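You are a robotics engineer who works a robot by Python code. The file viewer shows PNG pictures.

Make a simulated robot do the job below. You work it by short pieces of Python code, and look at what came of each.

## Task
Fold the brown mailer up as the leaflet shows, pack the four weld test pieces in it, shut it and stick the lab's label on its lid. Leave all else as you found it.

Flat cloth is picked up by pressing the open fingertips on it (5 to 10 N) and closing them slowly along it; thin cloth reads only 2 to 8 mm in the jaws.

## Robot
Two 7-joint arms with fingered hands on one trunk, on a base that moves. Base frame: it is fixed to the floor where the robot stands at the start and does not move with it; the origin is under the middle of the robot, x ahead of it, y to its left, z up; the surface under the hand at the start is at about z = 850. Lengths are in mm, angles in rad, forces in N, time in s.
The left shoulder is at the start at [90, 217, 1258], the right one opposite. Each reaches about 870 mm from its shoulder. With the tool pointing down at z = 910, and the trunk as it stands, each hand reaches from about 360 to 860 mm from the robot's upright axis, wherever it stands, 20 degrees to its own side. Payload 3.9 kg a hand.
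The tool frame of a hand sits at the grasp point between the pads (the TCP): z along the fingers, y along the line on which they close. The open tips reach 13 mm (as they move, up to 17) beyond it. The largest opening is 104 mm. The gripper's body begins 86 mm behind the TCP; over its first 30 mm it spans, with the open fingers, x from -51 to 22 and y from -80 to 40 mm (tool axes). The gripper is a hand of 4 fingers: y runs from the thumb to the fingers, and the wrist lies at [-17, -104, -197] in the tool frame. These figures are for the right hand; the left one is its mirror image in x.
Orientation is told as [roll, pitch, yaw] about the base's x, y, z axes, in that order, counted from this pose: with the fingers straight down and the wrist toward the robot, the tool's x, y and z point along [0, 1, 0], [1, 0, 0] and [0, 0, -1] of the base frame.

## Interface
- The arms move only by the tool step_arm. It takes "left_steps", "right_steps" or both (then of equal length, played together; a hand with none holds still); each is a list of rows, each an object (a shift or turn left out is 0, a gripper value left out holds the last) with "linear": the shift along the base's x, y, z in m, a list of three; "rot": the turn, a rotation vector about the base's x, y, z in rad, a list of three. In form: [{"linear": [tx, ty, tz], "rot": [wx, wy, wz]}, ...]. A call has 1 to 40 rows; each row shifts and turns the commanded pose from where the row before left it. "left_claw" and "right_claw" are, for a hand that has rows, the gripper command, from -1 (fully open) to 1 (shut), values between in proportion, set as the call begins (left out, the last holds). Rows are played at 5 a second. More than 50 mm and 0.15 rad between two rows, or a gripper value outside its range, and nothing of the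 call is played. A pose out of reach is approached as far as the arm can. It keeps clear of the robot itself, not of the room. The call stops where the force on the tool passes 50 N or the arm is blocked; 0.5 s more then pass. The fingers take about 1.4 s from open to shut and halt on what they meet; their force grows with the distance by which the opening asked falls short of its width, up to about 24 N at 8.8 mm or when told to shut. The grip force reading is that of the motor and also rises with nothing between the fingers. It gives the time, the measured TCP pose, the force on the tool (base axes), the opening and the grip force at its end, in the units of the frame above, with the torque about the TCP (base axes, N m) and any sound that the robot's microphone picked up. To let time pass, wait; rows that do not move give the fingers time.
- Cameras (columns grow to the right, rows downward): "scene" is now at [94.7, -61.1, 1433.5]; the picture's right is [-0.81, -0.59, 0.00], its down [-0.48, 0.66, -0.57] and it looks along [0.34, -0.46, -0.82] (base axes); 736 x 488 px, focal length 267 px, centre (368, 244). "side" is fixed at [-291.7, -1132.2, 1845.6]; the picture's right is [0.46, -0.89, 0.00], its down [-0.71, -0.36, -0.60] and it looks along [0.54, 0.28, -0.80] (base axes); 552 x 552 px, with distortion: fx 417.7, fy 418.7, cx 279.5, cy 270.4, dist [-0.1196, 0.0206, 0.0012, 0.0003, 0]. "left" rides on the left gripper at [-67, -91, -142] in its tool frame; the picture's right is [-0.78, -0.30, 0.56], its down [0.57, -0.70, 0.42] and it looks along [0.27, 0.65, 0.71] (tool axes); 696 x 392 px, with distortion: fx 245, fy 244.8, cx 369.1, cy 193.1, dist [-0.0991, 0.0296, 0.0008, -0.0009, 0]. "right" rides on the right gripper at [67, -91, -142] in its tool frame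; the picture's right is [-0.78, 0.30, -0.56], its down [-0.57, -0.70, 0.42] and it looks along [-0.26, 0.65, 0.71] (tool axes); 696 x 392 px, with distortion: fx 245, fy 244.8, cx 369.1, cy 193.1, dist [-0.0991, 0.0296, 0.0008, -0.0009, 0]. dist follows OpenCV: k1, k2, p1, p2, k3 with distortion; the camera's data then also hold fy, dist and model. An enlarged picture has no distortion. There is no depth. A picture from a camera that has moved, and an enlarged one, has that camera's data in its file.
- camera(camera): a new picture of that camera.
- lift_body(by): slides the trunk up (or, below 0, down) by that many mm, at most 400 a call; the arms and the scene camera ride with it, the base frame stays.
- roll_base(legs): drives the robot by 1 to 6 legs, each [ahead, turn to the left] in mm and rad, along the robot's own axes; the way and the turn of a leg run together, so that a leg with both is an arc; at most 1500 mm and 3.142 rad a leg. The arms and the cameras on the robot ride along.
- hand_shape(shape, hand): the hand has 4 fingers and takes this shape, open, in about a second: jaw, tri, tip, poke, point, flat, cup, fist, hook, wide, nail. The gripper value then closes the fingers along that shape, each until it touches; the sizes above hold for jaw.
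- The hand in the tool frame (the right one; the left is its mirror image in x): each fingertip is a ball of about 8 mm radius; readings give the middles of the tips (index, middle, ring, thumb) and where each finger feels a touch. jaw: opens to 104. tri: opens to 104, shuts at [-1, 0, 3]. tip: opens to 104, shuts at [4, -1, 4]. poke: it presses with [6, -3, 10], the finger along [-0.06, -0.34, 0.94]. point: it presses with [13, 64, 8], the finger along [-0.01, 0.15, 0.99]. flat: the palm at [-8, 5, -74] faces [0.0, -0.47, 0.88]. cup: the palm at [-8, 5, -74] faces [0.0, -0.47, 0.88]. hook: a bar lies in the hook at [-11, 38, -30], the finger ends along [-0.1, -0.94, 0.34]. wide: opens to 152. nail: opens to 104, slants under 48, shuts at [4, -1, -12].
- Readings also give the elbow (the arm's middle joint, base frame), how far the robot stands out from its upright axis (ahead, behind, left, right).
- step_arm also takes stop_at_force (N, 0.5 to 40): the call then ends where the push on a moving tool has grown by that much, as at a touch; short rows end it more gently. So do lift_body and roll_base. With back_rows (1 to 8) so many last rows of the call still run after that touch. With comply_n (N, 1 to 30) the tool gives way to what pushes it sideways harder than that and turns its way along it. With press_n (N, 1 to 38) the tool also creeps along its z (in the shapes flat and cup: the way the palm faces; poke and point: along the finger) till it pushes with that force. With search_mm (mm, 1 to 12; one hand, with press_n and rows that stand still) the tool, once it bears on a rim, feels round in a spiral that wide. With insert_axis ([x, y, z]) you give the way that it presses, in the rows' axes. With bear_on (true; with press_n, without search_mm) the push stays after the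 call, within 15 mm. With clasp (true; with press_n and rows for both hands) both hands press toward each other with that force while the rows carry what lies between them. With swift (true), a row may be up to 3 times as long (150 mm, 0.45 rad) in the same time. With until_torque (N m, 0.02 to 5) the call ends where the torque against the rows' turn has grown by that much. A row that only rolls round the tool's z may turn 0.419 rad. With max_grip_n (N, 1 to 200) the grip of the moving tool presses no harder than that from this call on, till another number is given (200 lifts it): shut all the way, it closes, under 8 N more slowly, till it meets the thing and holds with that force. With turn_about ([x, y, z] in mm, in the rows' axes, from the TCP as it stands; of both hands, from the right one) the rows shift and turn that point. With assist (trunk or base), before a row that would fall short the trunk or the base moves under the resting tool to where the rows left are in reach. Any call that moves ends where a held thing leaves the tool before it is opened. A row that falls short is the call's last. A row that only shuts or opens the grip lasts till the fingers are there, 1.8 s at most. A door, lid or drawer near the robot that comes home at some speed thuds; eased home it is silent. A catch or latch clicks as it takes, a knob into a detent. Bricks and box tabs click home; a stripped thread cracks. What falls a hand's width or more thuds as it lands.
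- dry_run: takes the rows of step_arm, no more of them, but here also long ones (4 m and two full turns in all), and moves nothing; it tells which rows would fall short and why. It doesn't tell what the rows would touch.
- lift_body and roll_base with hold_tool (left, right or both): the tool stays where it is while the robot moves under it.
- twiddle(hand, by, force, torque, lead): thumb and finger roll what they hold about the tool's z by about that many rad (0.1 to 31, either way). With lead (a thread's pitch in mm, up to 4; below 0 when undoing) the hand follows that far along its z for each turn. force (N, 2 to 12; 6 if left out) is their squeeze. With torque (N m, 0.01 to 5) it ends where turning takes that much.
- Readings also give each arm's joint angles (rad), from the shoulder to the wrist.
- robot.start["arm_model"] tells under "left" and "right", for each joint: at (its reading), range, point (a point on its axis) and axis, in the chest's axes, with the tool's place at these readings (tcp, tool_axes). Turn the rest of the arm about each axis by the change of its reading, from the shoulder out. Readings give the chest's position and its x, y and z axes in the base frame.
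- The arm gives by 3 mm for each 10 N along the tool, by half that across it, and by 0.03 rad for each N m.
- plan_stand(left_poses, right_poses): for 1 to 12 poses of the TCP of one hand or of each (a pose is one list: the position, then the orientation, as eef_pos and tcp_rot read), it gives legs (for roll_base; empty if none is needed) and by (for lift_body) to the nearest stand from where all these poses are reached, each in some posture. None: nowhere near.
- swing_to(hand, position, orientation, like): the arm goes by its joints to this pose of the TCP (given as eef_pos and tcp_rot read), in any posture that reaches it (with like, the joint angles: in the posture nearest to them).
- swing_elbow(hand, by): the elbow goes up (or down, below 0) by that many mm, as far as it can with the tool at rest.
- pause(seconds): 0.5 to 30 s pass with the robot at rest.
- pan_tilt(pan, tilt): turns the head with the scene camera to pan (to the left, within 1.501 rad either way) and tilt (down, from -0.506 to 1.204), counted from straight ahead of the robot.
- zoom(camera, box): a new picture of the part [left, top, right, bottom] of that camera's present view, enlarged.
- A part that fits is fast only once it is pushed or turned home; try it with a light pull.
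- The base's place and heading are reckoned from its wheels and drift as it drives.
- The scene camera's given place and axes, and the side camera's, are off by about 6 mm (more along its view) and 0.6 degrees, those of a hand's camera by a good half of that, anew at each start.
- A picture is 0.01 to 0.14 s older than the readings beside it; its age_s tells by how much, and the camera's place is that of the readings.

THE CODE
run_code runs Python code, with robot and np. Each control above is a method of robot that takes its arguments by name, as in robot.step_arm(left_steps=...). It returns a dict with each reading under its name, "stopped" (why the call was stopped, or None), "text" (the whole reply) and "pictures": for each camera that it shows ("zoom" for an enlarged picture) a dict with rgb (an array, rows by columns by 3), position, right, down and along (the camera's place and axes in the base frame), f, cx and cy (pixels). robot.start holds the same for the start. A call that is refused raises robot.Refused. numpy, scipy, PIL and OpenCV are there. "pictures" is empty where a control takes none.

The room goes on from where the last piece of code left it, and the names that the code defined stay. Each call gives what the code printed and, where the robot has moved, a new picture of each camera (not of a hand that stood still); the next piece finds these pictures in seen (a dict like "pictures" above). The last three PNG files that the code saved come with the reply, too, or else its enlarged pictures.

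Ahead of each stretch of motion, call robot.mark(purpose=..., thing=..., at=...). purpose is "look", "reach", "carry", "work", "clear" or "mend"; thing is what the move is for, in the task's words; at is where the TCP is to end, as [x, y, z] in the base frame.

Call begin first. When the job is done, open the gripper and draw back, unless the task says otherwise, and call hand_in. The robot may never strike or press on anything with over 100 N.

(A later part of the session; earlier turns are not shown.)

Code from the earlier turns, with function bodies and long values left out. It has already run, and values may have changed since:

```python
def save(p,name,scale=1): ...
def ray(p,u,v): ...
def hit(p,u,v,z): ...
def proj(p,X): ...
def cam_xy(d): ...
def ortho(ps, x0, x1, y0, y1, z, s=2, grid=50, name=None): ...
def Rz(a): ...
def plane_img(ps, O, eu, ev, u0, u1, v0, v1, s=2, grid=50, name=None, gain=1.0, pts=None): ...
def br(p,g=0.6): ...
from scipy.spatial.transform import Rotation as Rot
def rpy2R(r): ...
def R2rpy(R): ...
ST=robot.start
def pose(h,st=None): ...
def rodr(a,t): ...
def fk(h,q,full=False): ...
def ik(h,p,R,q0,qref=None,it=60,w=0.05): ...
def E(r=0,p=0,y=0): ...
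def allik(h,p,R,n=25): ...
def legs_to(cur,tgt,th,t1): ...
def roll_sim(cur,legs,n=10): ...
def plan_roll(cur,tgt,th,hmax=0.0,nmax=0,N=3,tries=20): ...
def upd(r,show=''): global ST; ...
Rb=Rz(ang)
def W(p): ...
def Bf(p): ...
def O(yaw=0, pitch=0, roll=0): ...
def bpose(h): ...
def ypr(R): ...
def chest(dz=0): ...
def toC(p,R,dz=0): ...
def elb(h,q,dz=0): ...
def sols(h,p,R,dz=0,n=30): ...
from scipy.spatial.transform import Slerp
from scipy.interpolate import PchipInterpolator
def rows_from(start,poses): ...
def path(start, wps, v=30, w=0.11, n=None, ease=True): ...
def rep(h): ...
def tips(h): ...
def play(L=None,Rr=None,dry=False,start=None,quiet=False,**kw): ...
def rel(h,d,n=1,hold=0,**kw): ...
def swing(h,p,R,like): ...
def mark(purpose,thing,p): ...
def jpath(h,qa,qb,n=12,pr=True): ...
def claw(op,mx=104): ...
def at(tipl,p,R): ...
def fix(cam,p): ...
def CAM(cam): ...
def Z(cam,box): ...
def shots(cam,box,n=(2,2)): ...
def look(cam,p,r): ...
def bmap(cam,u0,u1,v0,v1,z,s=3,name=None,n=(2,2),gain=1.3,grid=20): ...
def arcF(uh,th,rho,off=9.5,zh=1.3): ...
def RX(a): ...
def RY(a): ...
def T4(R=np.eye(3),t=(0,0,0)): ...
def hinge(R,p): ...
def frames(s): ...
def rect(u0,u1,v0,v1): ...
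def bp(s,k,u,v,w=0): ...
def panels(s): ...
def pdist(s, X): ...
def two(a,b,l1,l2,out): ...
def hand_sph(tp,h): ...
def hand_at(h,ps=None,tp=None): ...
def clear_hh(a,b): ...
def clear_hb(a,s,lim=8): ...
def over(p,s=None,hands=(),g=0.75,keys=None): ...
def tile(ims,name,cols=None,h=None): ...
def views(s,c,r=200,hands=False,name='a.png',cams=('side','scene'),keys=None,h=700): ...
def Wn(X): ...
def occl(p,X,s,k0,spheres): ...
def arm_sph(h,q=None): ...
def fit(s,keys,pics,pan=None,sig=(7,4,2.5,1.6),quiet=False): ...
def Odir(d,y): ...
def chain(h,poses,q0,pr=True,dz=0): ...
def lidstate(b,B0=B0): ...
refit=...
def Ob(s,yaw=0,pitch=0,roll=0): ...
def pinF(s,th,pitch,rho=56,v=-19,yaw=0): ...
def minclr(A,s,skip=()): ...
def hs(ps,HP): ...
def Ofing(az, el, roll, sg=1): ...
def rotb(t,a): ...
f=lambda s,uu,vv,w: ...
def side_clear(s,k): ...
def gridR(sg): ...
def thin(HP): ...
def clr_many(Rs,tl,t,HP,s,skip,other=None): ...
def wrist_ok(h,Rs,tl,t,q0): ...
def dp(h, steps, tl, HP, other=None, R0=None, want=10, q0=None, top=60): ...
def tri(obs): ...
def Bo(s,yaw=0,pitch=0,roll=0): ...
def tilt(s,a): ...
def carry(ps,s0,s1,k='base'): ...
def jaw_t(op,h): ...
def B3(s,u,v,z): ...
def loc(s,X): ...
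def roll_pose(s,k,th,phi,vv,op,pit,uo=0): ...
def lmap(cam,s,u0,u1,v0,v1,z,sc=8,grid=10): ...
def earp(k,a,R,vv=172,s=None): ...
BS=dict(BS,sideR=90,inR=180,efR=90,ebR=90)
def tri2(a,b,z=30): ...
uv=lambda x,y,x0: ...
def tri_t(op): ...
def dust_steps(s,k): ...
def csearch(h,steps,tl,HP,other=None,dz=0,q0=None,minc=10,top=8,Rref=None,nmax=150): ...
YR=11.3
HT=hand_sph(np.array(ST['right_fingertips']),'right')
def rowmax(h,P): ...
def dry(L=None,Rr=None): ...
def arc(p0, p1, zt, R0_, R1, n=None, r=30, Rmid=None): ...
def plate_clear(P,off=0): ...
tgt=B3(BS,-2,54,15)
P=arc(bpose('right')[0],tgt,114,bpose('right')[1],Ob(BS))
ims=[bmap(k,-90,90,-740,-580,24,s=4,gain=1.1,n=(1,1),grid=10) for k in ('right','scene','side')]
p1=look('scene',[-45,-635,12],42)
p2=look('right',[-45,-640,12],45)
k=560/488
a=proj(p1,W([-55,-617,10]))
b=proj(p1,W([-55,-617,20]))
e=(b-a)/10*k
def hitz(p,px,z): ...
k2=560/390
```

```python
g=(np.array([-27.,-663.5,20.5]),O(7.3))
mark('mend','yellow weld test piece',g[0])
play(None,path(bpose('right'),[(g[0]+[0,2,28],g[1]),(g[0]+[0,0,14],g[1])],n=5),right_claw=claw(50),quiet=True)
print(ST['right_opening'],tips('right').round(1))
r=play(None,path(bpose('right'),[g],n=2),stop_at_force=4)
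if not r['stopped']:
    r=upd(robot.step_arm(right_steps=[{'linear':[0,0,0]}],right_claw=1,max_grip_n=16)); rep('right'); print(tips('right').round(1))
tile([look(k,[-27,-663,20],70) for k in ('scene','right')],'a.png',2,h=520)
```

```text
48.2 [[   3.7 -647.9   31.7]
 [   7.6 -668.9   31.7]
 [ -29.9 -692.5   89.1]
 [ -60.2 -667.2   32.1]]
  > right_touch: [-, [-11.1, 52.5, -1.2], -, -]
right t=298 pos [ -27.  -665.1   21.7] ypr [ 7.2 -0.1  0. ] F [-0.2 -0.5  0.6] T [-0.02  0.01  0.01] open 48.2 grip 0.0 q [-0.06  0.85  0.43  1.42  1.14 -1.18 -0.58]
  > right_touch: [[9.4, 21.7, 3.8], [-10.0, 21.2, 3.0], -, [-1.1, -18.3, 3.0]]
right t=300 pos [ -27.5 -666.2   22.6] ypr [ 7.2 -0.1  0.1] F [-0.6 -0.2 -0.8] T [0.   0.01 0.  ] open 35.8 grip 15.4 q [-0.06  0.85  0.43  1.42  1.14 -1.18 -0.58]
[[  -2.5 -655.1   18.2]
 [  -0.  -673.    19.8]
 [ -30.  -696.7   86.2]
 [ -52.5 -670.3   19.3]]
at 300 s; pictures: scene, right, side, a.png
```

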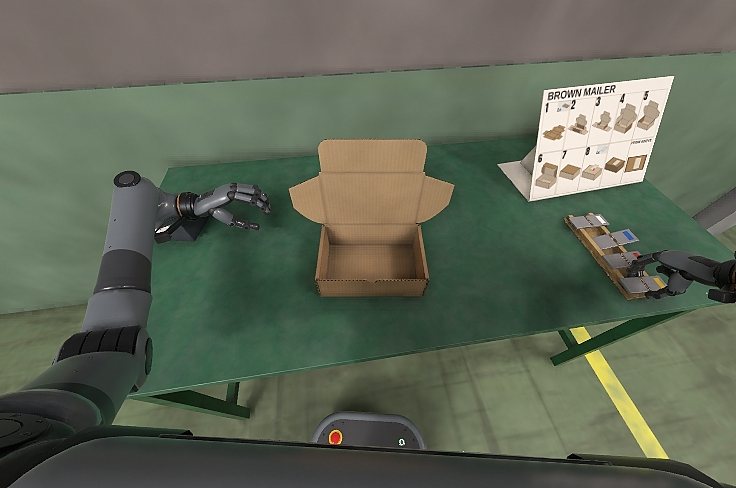

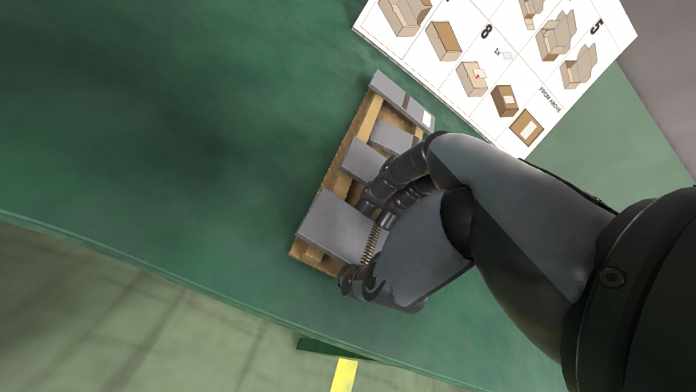

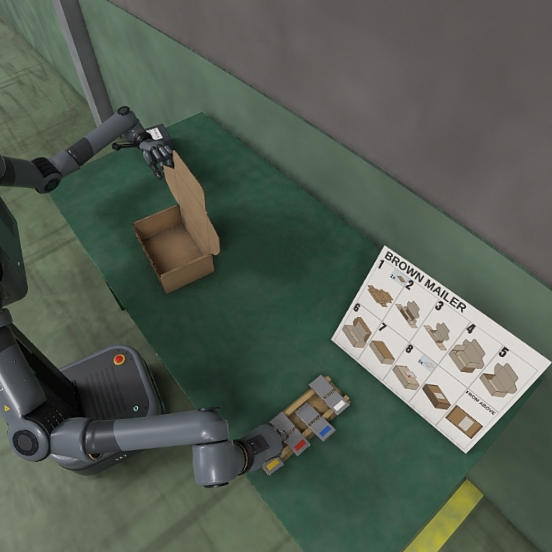

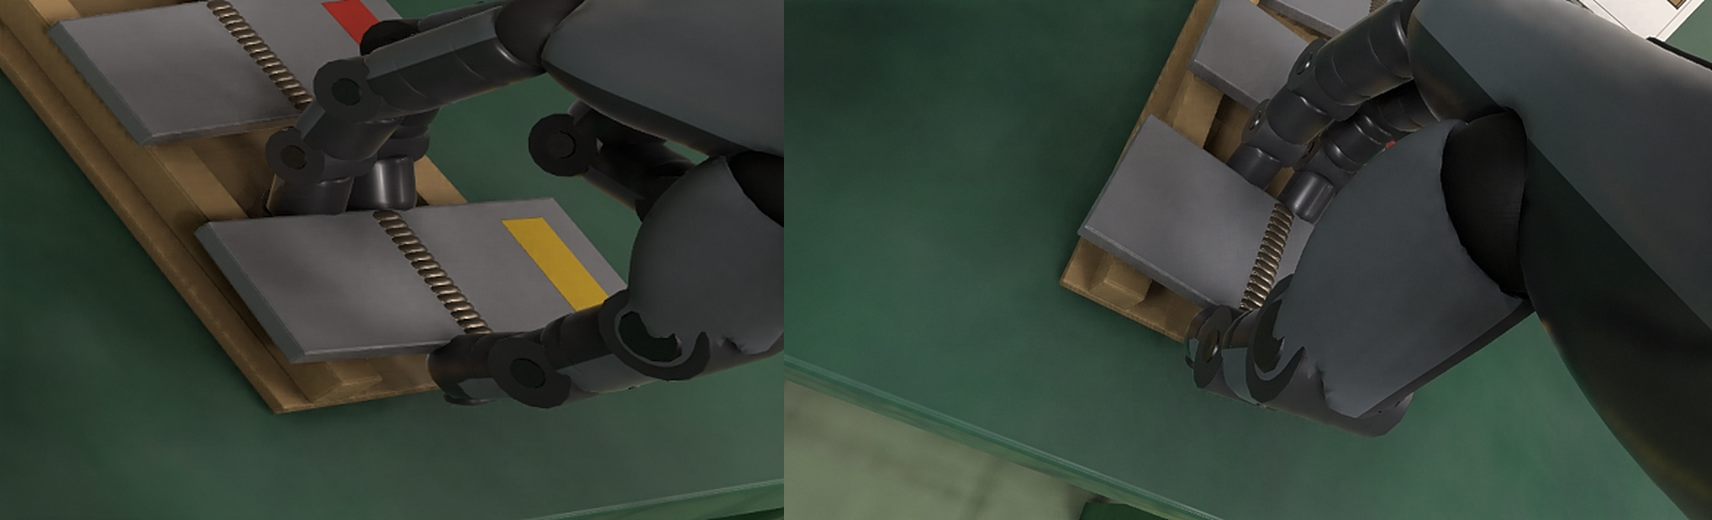

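```python
p,R=bpose('right')
mark('carry','yellow weld test piece',tgt)
r=play(None,[(p+[0,0,5],R),(p+[0,0,13],R)])
print(tips('right').round(1))
tile([look(k,[-27,-663,30],70) for k in ('scene','right')],'a.png',2,h=520)
```

```text
> right_touch: [[9.1, 21.1, 4.9], [-11.3, 20.9, 2.5], -, [-1.3, -18.9, 2.9]]
right t=301 pos [ -27.2 -664.7   33.7] ypr [ 7.2 -0.1  0.1] F [-0.2 -0.3 -1.7] T [-0.   -0.01 -0.01] open 35.8 grip 16.2 q [-0.06  0.86  0.44  1.45  1.14 -1.2  -0.56]
[[-2.100e+00 -6.536e+02  2.930e+01]
 [ 3.000e-01 -6.715e+02  3.090e+01]
 [-2.840e+01 -6.952e+02  9.770e+01]
 [-5.210e+01 -6.689e+02  3.040e+01]]
at 301 s; pictures: scene, right, side, a.png
```

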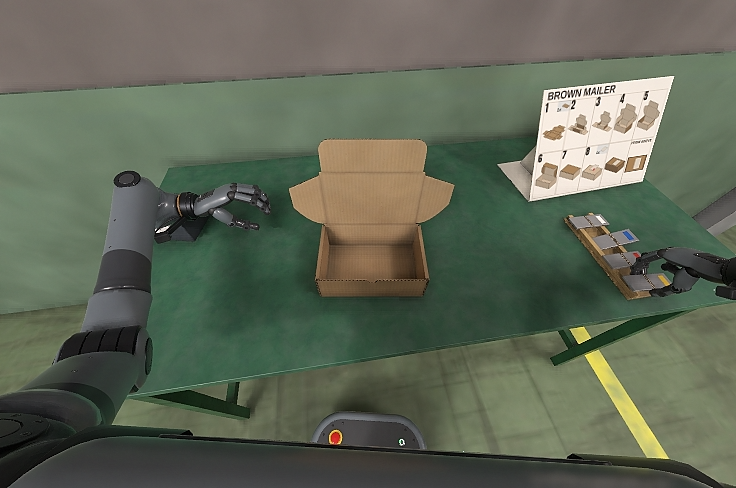

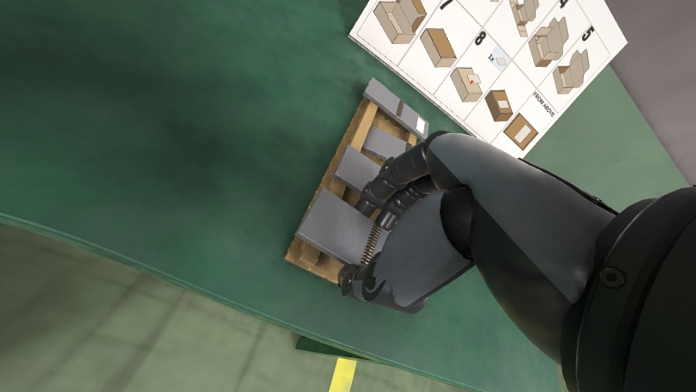

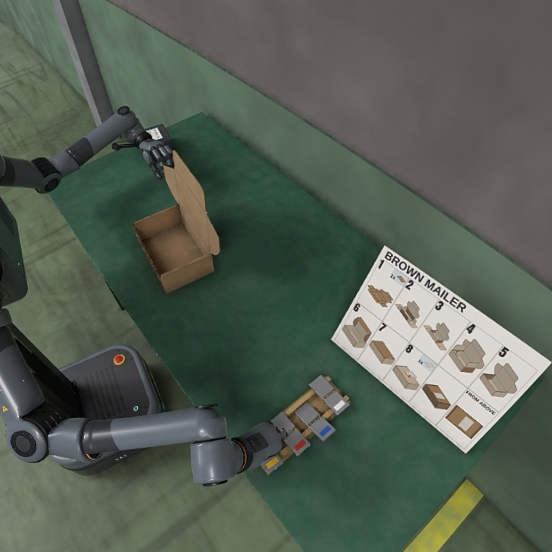

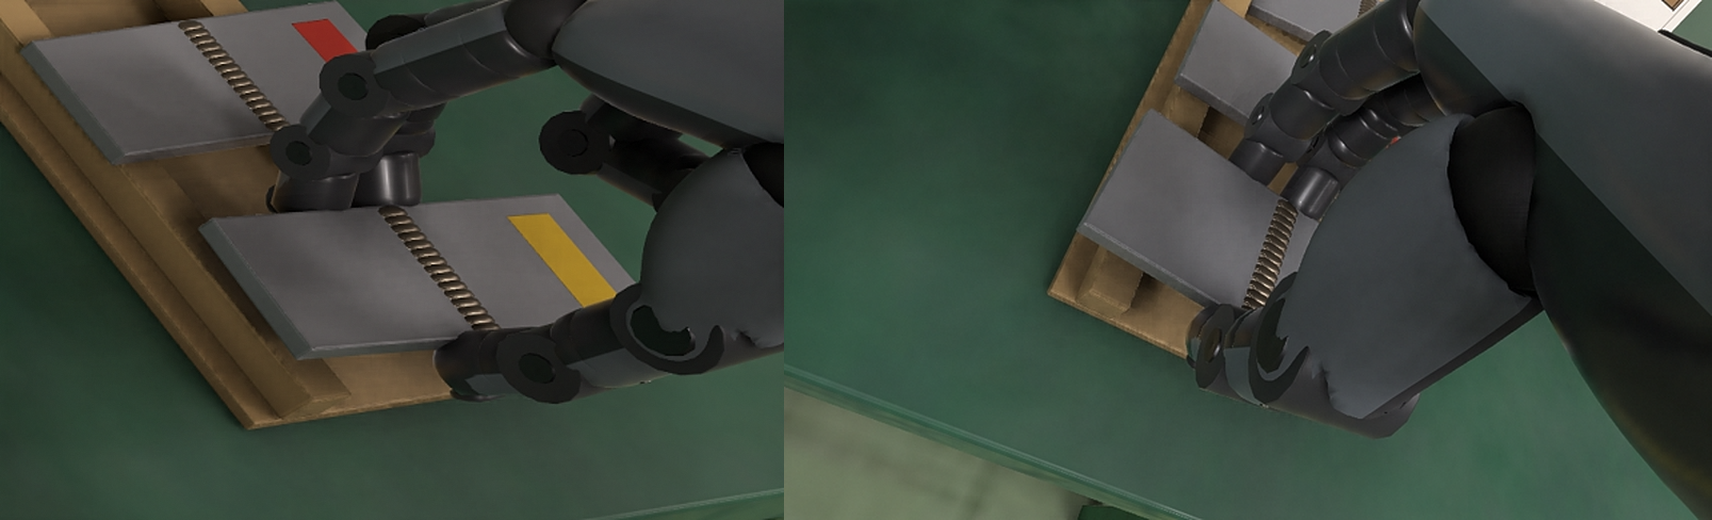

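```python
tgt=B3(BS,-1,53,15.5)
P=arc(bpose('right')[0],tgt,116,bpose('right')[1],Ob(BS))
print(len(P),rowmax('right',P),plate_clear(P))
if dry(None,P) and plate_clear(P)>5:
    r=play(None,P)
    if not r['stopped']: tile([br(look(k,B3(BS,0,40,30),130),.7) for k in ('scene','right','side')],'a.png',3,h=520)
```

```text
23 (46, np.float64(0.009)) 11.5
['every row is in reach']
  > right_touch: [[9.0, 20.7, 3.3], [-10.8, 21.2, 3.1], -, [-0.2, -19.9, 3.8]]
right t=306 pos [-13.8  35.7  16. ] ypr [ 3.  -0.1 -0. ] F [ 0.   0.  -1.2] T [0.02 0.02 0.  ] open 35.7 grip 15.5 q [ 0.48  0.25 -1.1   1.81 -0.06 -1.53  1.21]
at 306 s; pictures: scene, right, side, a.png
```

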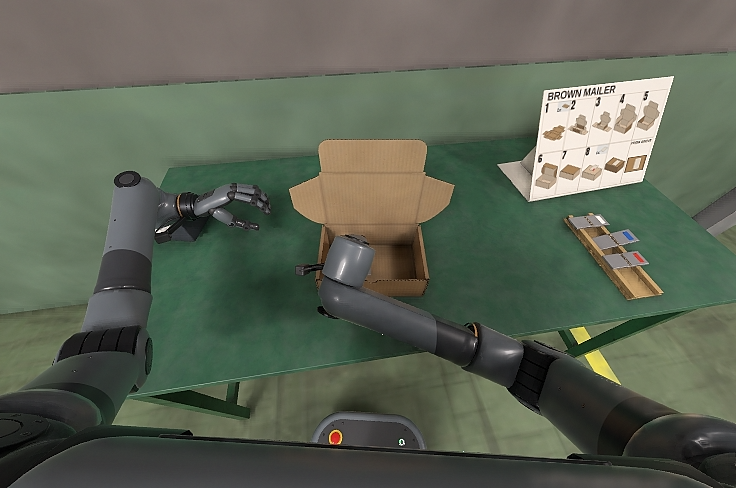

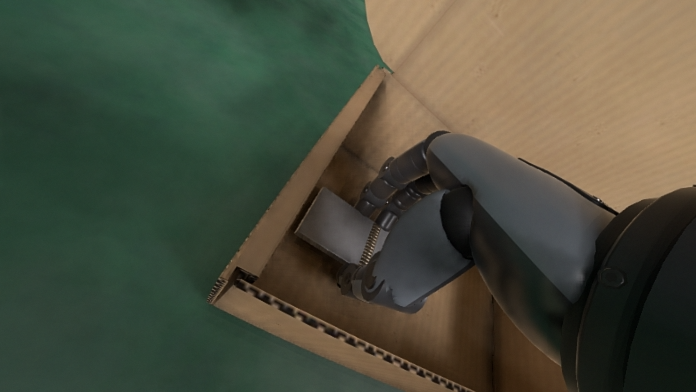

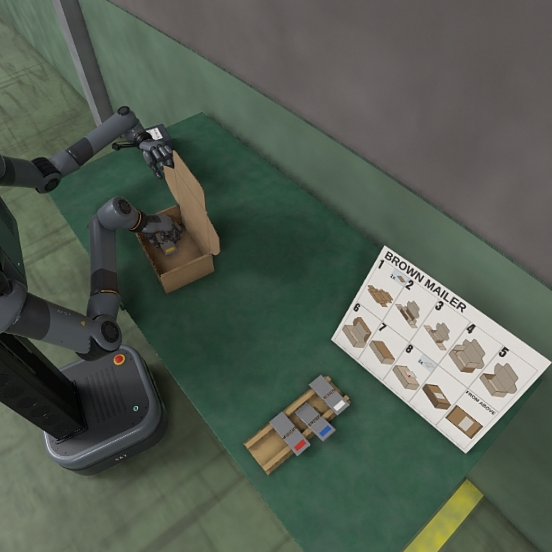

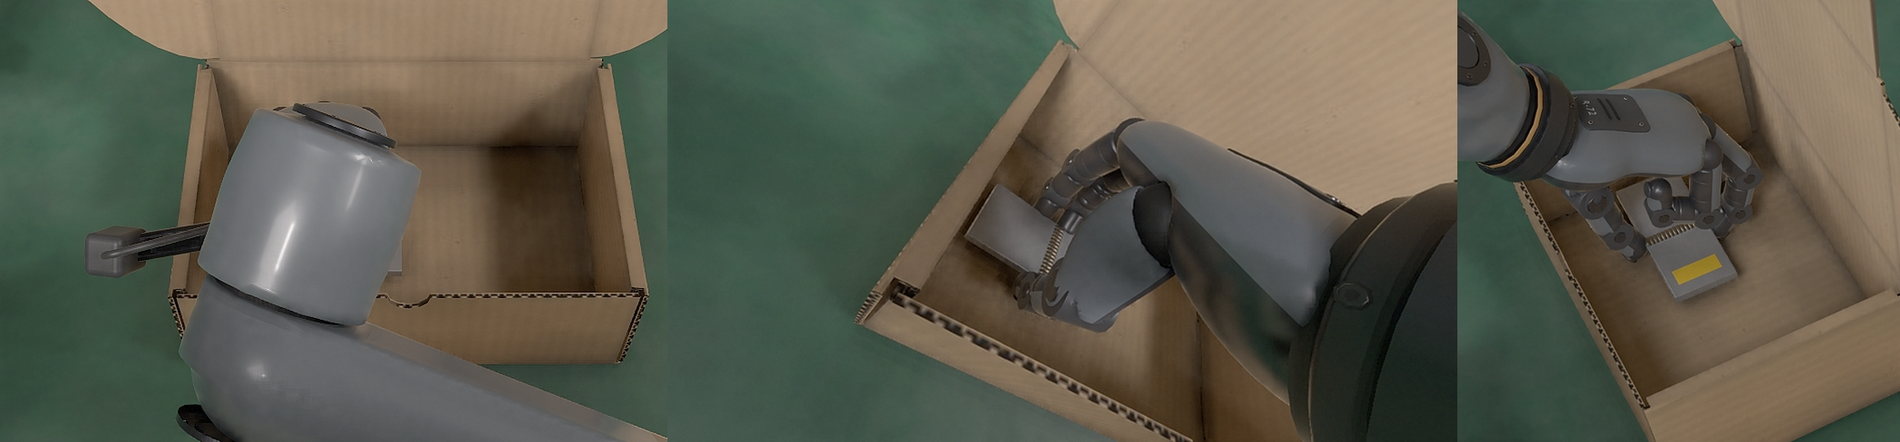

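```python
def go_back(k,hov,Rh,op=47):
    p,R=bpose('right')
    mark('clear',k,p)
    play(None,[(p+[0,0,-1.5],R)]*2,right_claw=claw(op),quiet=True)
    P=arc(bpose('right')[0],hov,112,R,Rh)
    ok=dry(None,P); print(len(P),rowmax('right',P))
    return P,ok
hov=np.array([41.8,-660,38.])
P,ok=go_back('yellow weld test piece',hov,O(YR))
if ok:
    mark('reach','red weld test piece',hov-[0,0,16])
    play(None,P)
    ims=[bmap(k,-10,130,-730,-580,21.5,s=4,gain=1.1,n=(1,1),grid=10) for k in ('right','scene','side')]
    tile(ims,'b.png',3); print(tips('right').round(1))
    save(look('scene',B3(BS,0,0,30),130),'a.png')
```

```text
> right_touch: [[14.1, 32.5, 12.6], -, -, [3.7, -35.1, 13.3]]
['every row is in reach']
23 (46, np.float64(0.016))
right t=312 pos [  43.3 -659.4   36.6] ypr [11.4  0.1 -0.1] F [-0.8  0.2  0.5] T [-0.01  0.02 -0.01] open 46.8 grip 0.0 q [ 0.2   1.01  0.14  1.17  1.29 -1.11 -0.62]
[[  71.2 -642.7   32.5]
 [  75.7 -664.5   32.2]
 [  42.  -689.8   90.7]
 [  11.4 -665.5   34.9]]
at 312 s; pictures: scene, right, side, b.png, a.png
```

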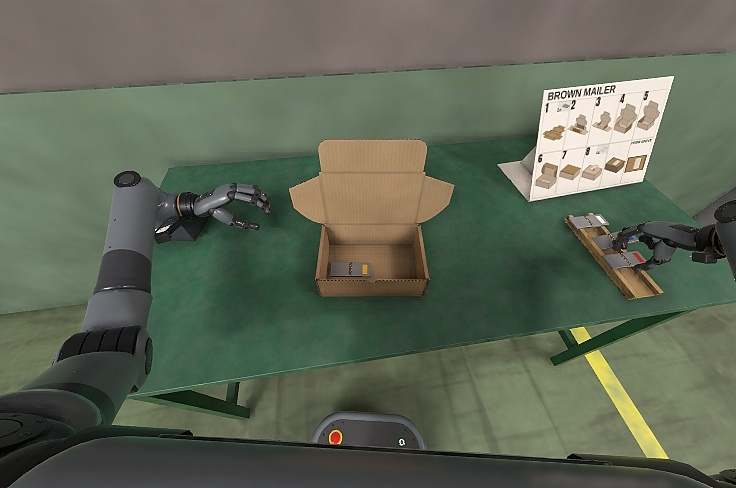

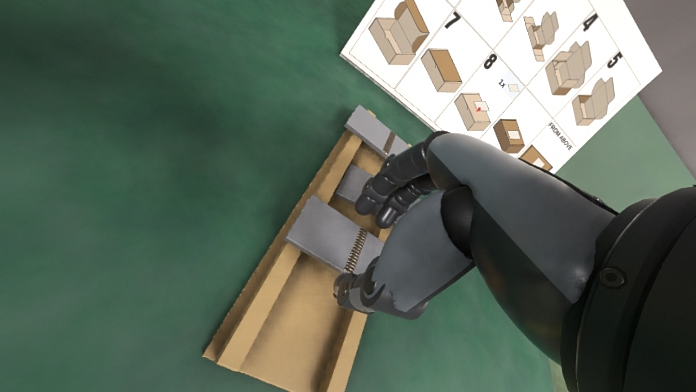

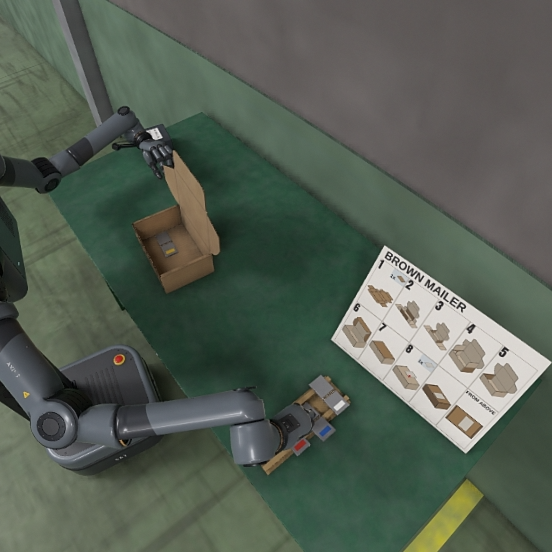

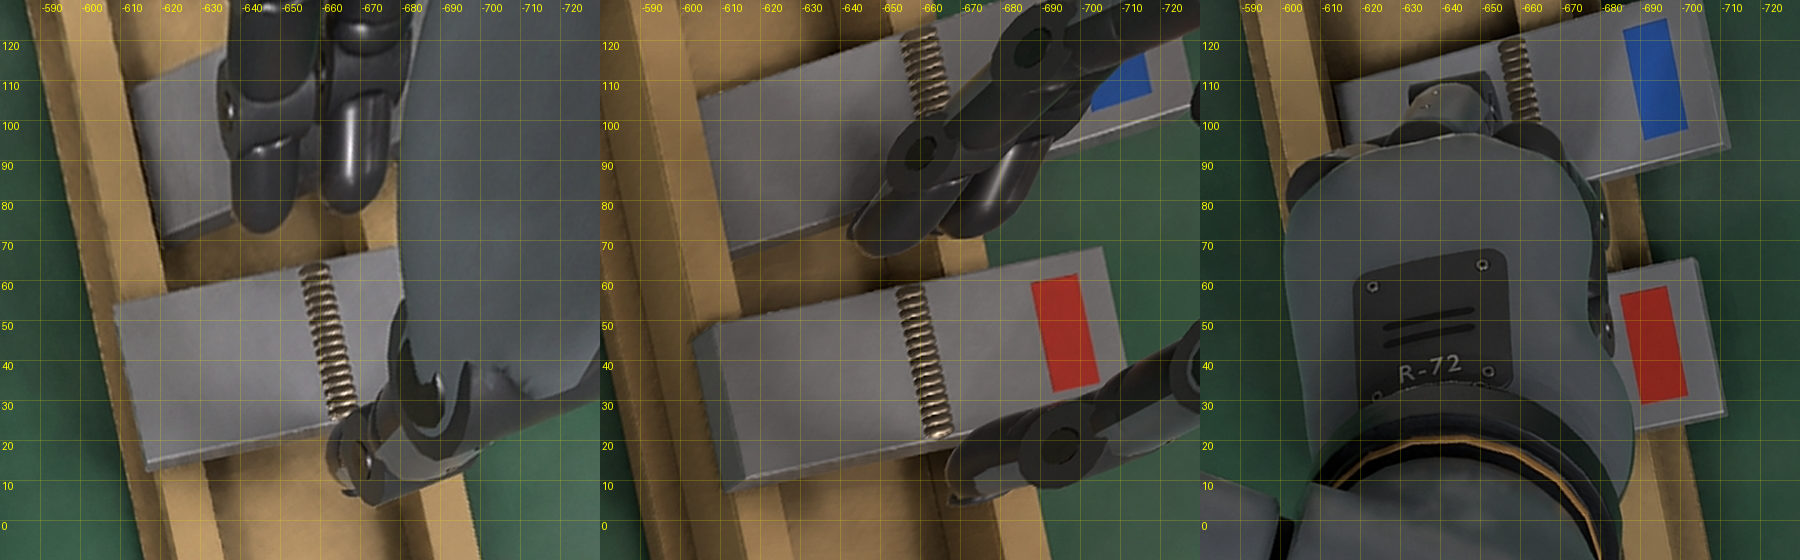

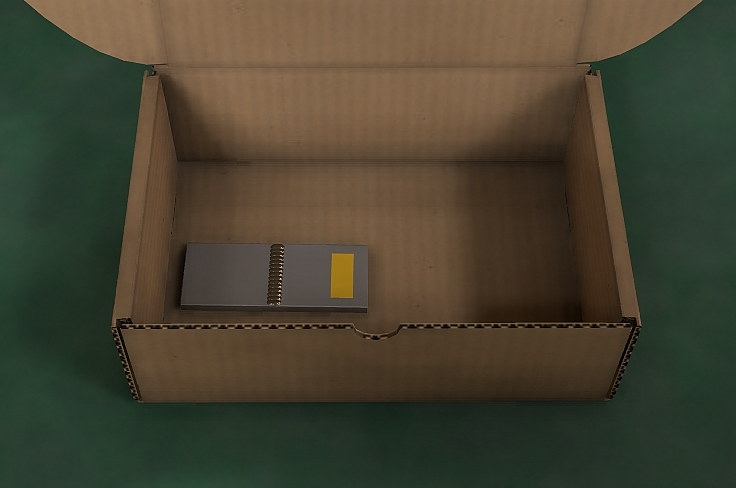

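```python
def grab(k,g,lift=13):
    mark('reach',k,g[0])
    r=play(None,path(bpose('right'),[g],n=3),stop_at_force=3)
    r=upd(robot.step_arm(right_steps=[{'linear':[0,0,0]}],right_claw=1,max_grip_n=16)); rep('right'); print(tips('right').round(1).tolist())
    p,R=bpose('right')
    return p,R
p,R=grab('red weld test piece',(np.array([42.8,-658.5,20]),O(YR)))
tile([look(k,[42,-659,20],70) for k in ('scene','right')],'a.png',2,h=520)
```

```text
> right_touch: [-, [-12.8, 44.9, 0.9], -, -]
right t=314 pos [  41.9 -660.5   22.3] ypr [11.4  0.  -0.2] F [-0.3  1.   1.7] T [-0.02 -0.1   0.01] open 46.8 grip 0.0 q [ 0.19  0.99  0.14  1.15  1.29 -1.08 -0.65]
  > right_touch: [[8.4, 19.8, 4.1], [-11.1, 20.1, 2.9], -, [0.6, -20.8, 2.1]]
right t=315 pos [  42.2 -660.8   19.9] ypr [11.4  0.1 -0.1] F [ 0.1  0.1 -0.1] T [0.02 0.   0.02] open 35.8 grip 15.7 q [ 0.2   0.99  0.13  1.14  1.29 -1.08 -0.65]
[[64.7, -647.3, 15.6], [68.4, -666.9, 16.7], [41.6, -692.1, 78.6], [16.9, -666.1, 18.3]]
at 315 s; pictures: scene, right, side, a.png
```

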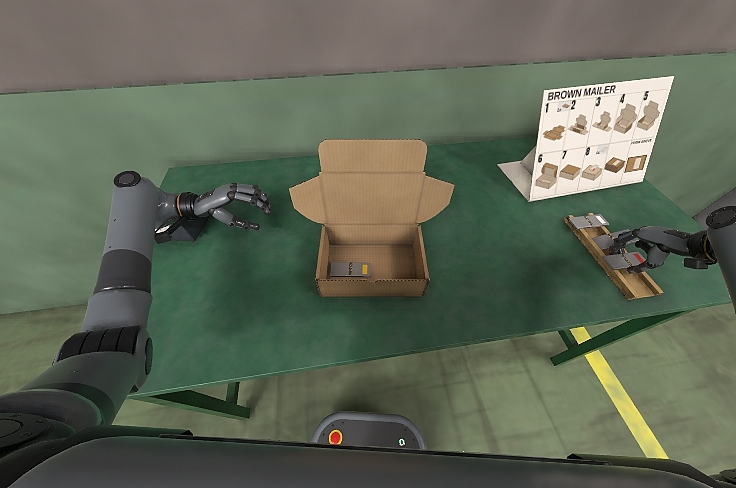

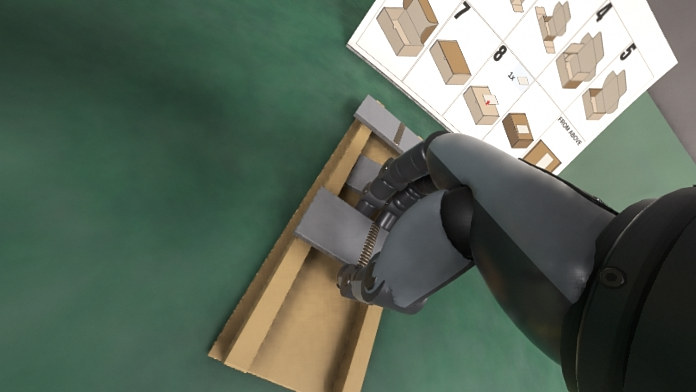

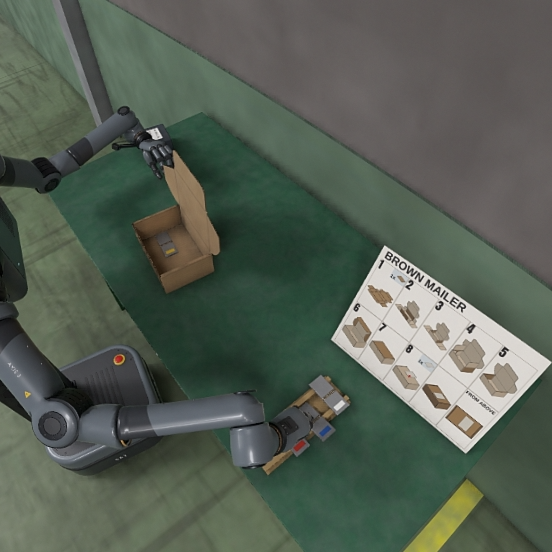

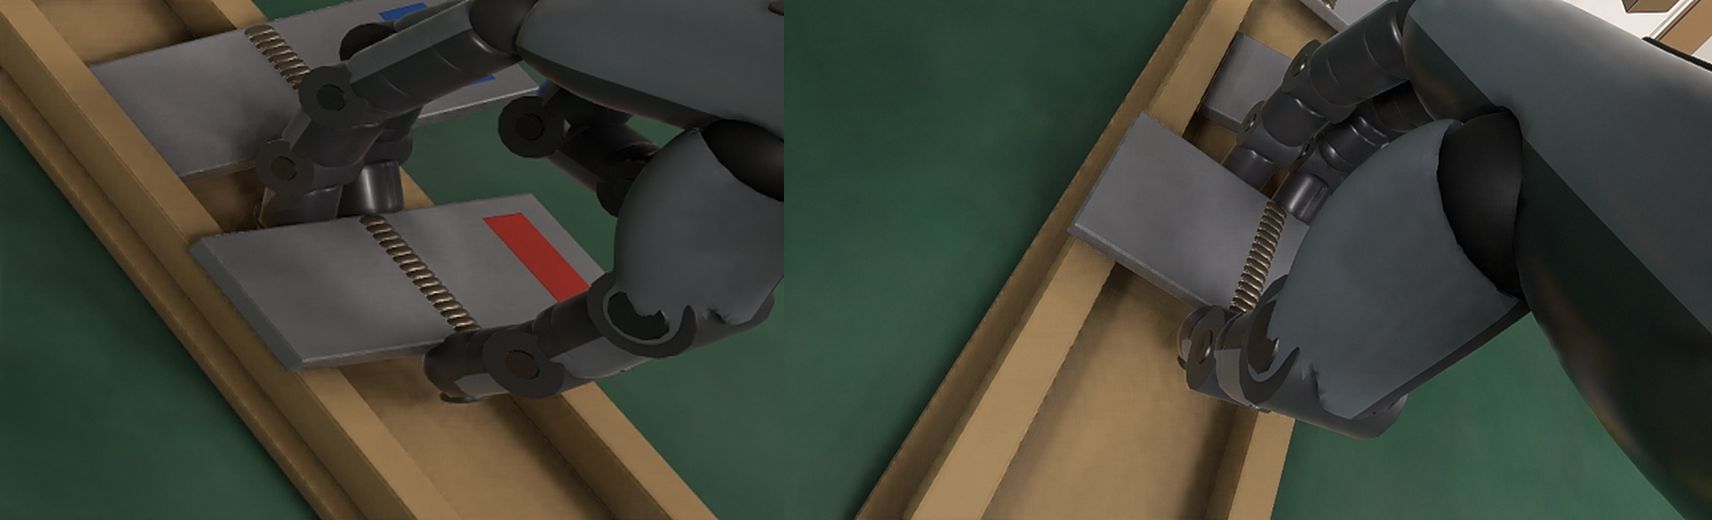

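```python
tgt=B3(BS,-1,-54,15.5)
P=arc(bpose('right')[0],tgt,116,bpose('right')[1],Ob(BS))
P=[(bpose('right')[0]+[0,0,4],bpose('right')[1])]+P
print(len(P),rowmax('right',P),plate_clear(P))
if dry(None,P) and plate_clear(P)>5:
    mark('carry','red weld test piece',tgt)
    r=play(None,P)
    if not r['stopped']: tile([br(look(k,B3(BS,0,-30,30),130),.7) for k in ('scene','right','side')],'a.png',3,h=520)
    tile([bmap(k,60,210,-730,-560,22,s=4,gain=1.1,n=(1,1),grid=10) for k in ('scene','side')],'b.png',2)
```

```text
22 (46, np.float64(0.02)) 7.8
['every row is in reach']
  > right_touch: [[10.8, 21.0, 5.6], [-10.9, 20.3, 4.7], -, [0.1, -22.3, 3.4]]
right t=320 pos [ -7.9 -70.5  16.1] ypr [ 2.8 -0.2  0.1] F [ 0.1 -1.   0.6] T [ 0.05 -0.02 -0.01] open 34.6 grip 15.9 q [ 0.33  0.51 -0.96  2.03 -0.01 -1.44  1.09]
at 320 s; pictures: scene, right, side, a.png, b.png
```

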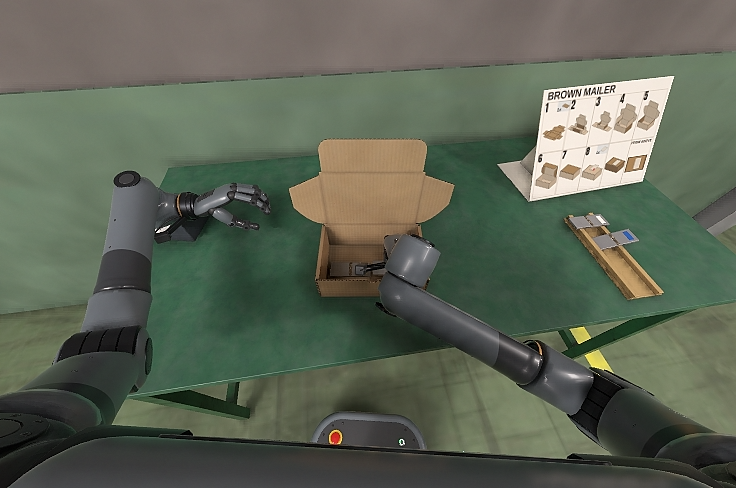

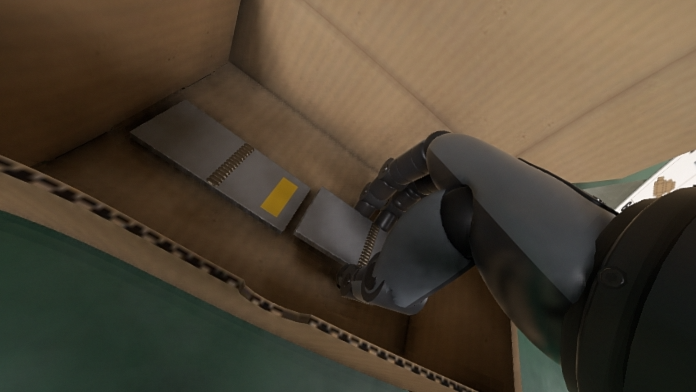

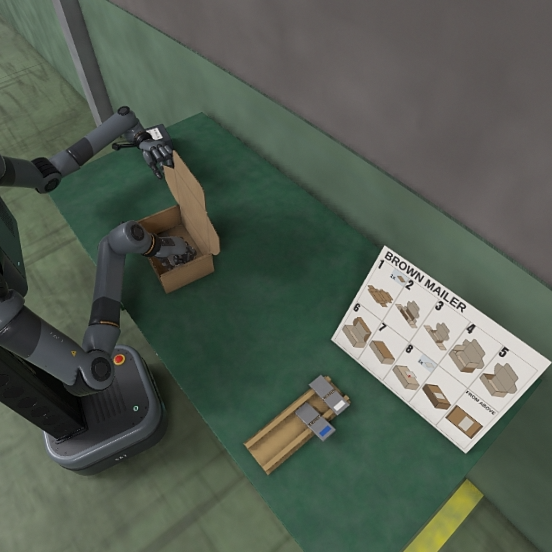

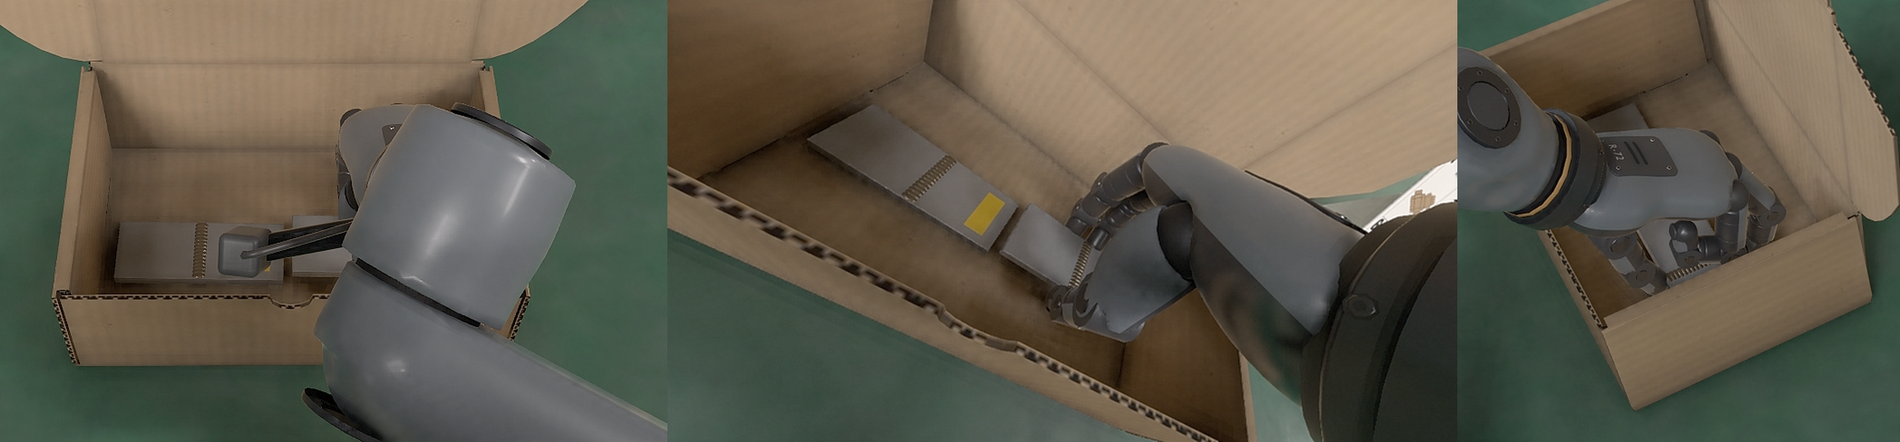

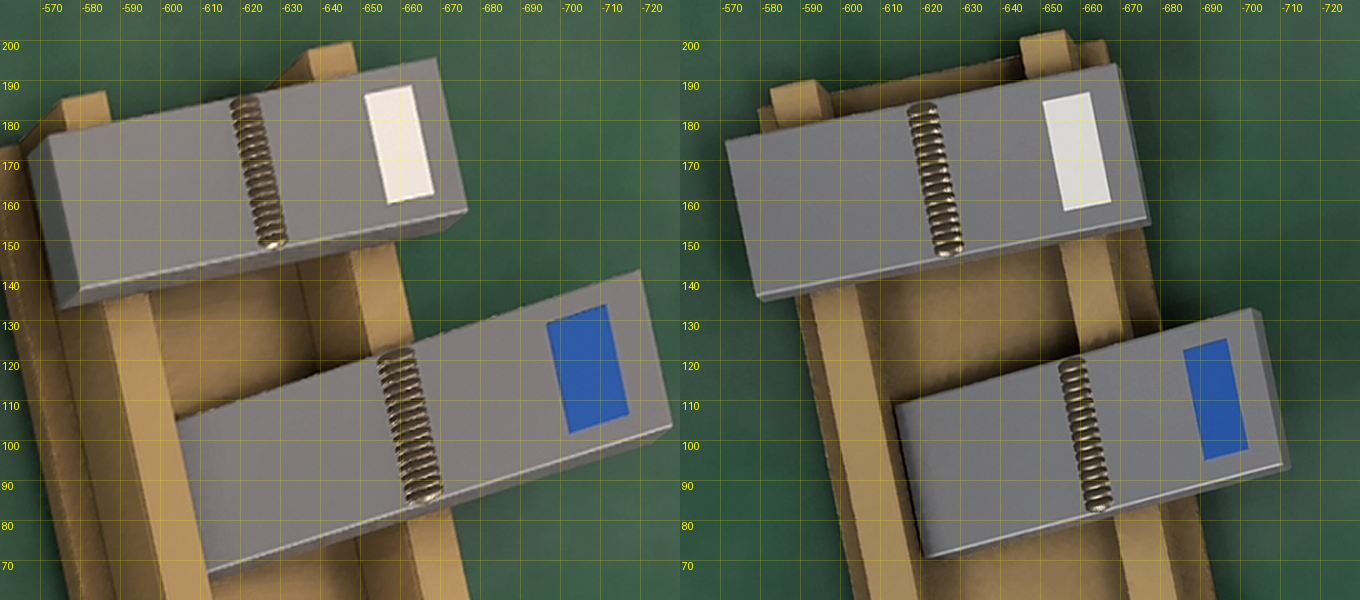

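```python
p,R=bpose('right')
mark('clear','red weld test piece',p)
play(None,[(p+[0,0,-0.7],R)]*2,right_claw=claw(47),quiet=True)
hov=np.array([170.,-624.5,38.])
P=arc(bpose('right')[0],hov,112,R,O(YR))
# stay in front of the lid and its right flap until past them
p0=bpose('right')[0]
P=[(np.r_[p0[0]+(hov[0]-p0[0])*(lambda t:t*t*(3-2*t))(np.clip((-x[1]-215)/(-hov[1]-215-10),0,1)),x[1:]],Rx) for x,Rx in P]
print(len(P),rowmax('right',P),min(minclr(hs(q_,HT),BS) for q_ in P[2:]))
if rowmax('right',P)[0]>49:
    P=path(bpose('right'),P,n=len(P)+4,ease=False) if False else [x for a,b in zip([bpose('right')]+P[:-1],P) for x in ([b] if np.linalg.norm(a[0]-b[0])<49 else path(a,[b],n=2))]
print(len(P),rowmax('right',P)); print(np.array([x for x,_ in P]).round().tolist())
ok=dry(None,P+[(hov-[0,0,18],O(YR))])
```

```text
> right_touch: [[13.8, 33.3, 12.8], [-12.0, 29.7, 12.8], -, [3.9, -35.5, 12.7]]
20 (51, np.float64(0.021)) (20.0, 'sideR-idxtip')
24 (48, np.float64(0.021))
[[-8.0, -71.0, 27.0], [-8.0, -71.0, 43.0], [-8.0, -71.0, 65.0], [-8.0, -76.0, 96.0], [-8.0, -111.0, 112.0], [-8.0, -152.0, 114.0], [-8.0, -194.0, 115.0], [-7.0, -238.0, 116.0], [5.0, -282.0, 116.0], [25.0, -326.0, 116.0], [38.0, -348.0, 116.0], [51.0, -369.0, 115.0], [65.0, -390.0, 113.0], [79.0, -412.0, 111.0], [93.0, -433.0, 108.0], [107.0, -454.0, 104.0], [120.0, -475.0, 100.0], [133.0, -497.0, 96.0], [153.0, -539.0, 86.0], [166.0, -580.0, 78.0], [170.0, -611.0, 71.0], [170.0, -622.0, 63.0], [170.0, -624.0, 50.0], [170.0, -625.0, 38.0]]
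['right hand would fall short: row 24, 25 (row 24: the arm is stretched; short by 13.0 mm and 0.0 rad; the last pose is in reach with the trunk moved by -50.0 mm; with assist the robot looks for a place from which the rows are in reach)']
at 321 s; pictures: scene, right, side
```

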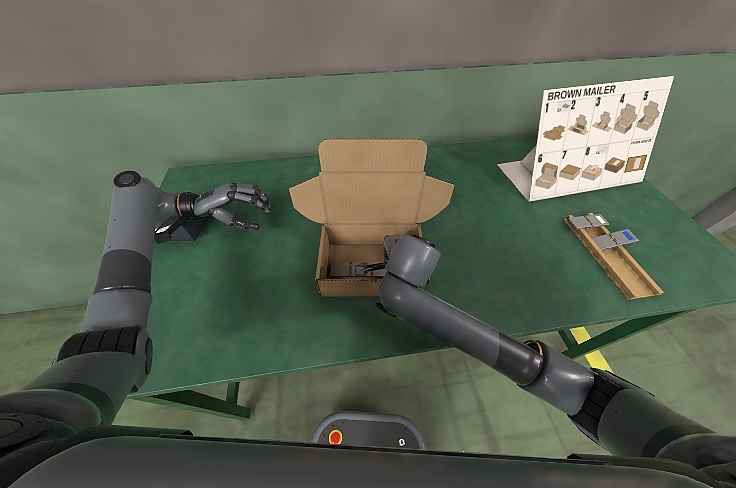

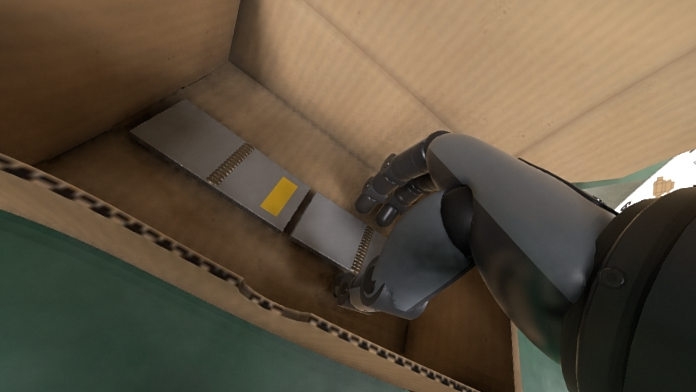

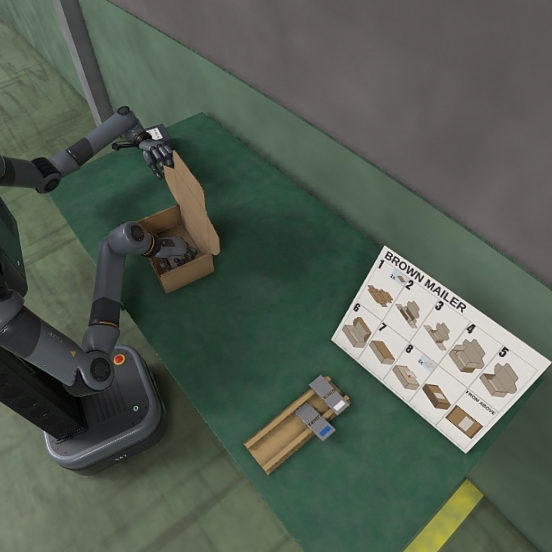

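```python
def arc2(p0,p1,zt,R0_,R1):
    P=arc(p0,p1,zt,R0_,R1); a,b=(p0,p1) if p0[1]>-400 else (p1,p0)
    X=np.array([p0]+[x for x,_ in P]); t=np.clip((-X[:,1]-205)/(-b[1]-205-10),0,1); X[:,0]=a[0]+(b[0]-a[0])*t*t*(3-2*t)
    return list(zip(X[1:],[r for _,r in P]))
hov=np.array([130.,-624.5,42.])
P=arc2(bpose('right')[0],hov,112,bpose('right')[1],O(YR)); print(len(P),rowmax('right',P),min(minclr(hs(q_,HT),BS) for q_ in P[2:]))
if rowmax('right',P)[0]<50 and dry(None,P):
    mark('reach','white weld test piece',[170,-624.5,20])
    play(None,P)
    r=upd(robot.roll_base(legs=[[40,0]])); rep('right'); rep('left'); print([l for l in r['text'].split('\n') if 'heading' in l])
    ims=[bmap(k,70,220,-720,-550,22,s=4,gain=1.1,n=(1,1),grid=10) for k in ('right','scene','side')]
    tile(ims,'b.png',3); print(tips('right').round(1))
    refit(['u','v','yaw'],c=[0,-20,60],r=220,cams=('scene',))
```

```text
20 (48, np.float64(0.021)) (19.8, 'spR-idxtip')
['every row is in reach']
STOPPED: stopped in row 2 (right hand): the held thing left the tool; the commanded pose is now the measured one
  > right_touch: [-, [-11.4, 30.2, 12.6], -, [3.6, -36.7, 12.7]]
right t=322 pos [ -8.1 -71.6  16.2] ypr [ 2.8 -0.2  0.1] F [-1.1 -1.   1.3] T [-0.02 -0.03 -0.01] open 46.1 grip 0.1 q [ 0.33  0.51 -0.96  2.04 -0.01 -1.45  1.09]
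  > right_touch: [-, [-11.4, 62.8, -33.9], -, [3.7, -32.0, 11.4]]
right t=324 pos [ 32.5 -70.   16. ] ypr [ 2.8 -0.2  0.1] F [-1.6  0.1  1.4] T [-0.01 -0.01  0.  ] open 46.0 grip 0.1 q [ 0.33  0.51 -0.96  2.04 -0.01 -1.45  1.09]
left t=324 pos [108.4 257.   95. ] ypr [-58.1 -44.9 -21. ] F [ 0.8 -0.4 -0.3] T [ 0.    0.   -0.01] open 38.3 grip 0.1 q [ 0.38  0.57  0.29  1.2   1.9  -1.65 -1.15]
['robot x, y, heading: [-94.0, -219.1, -0.589]']
[[  62.8  -59.3   12.7]
 [  65.3  -79.9   12.7]
 [  26.9 -100.1   70.2]
 [   0.7  -71.5   13.3]]
{'u': 4.6, 'v': -20.0, 'yaw': 6.7} n 462 med 0.6
at 324 s; pictures: scene, right, left, side, b.png, a.png
```

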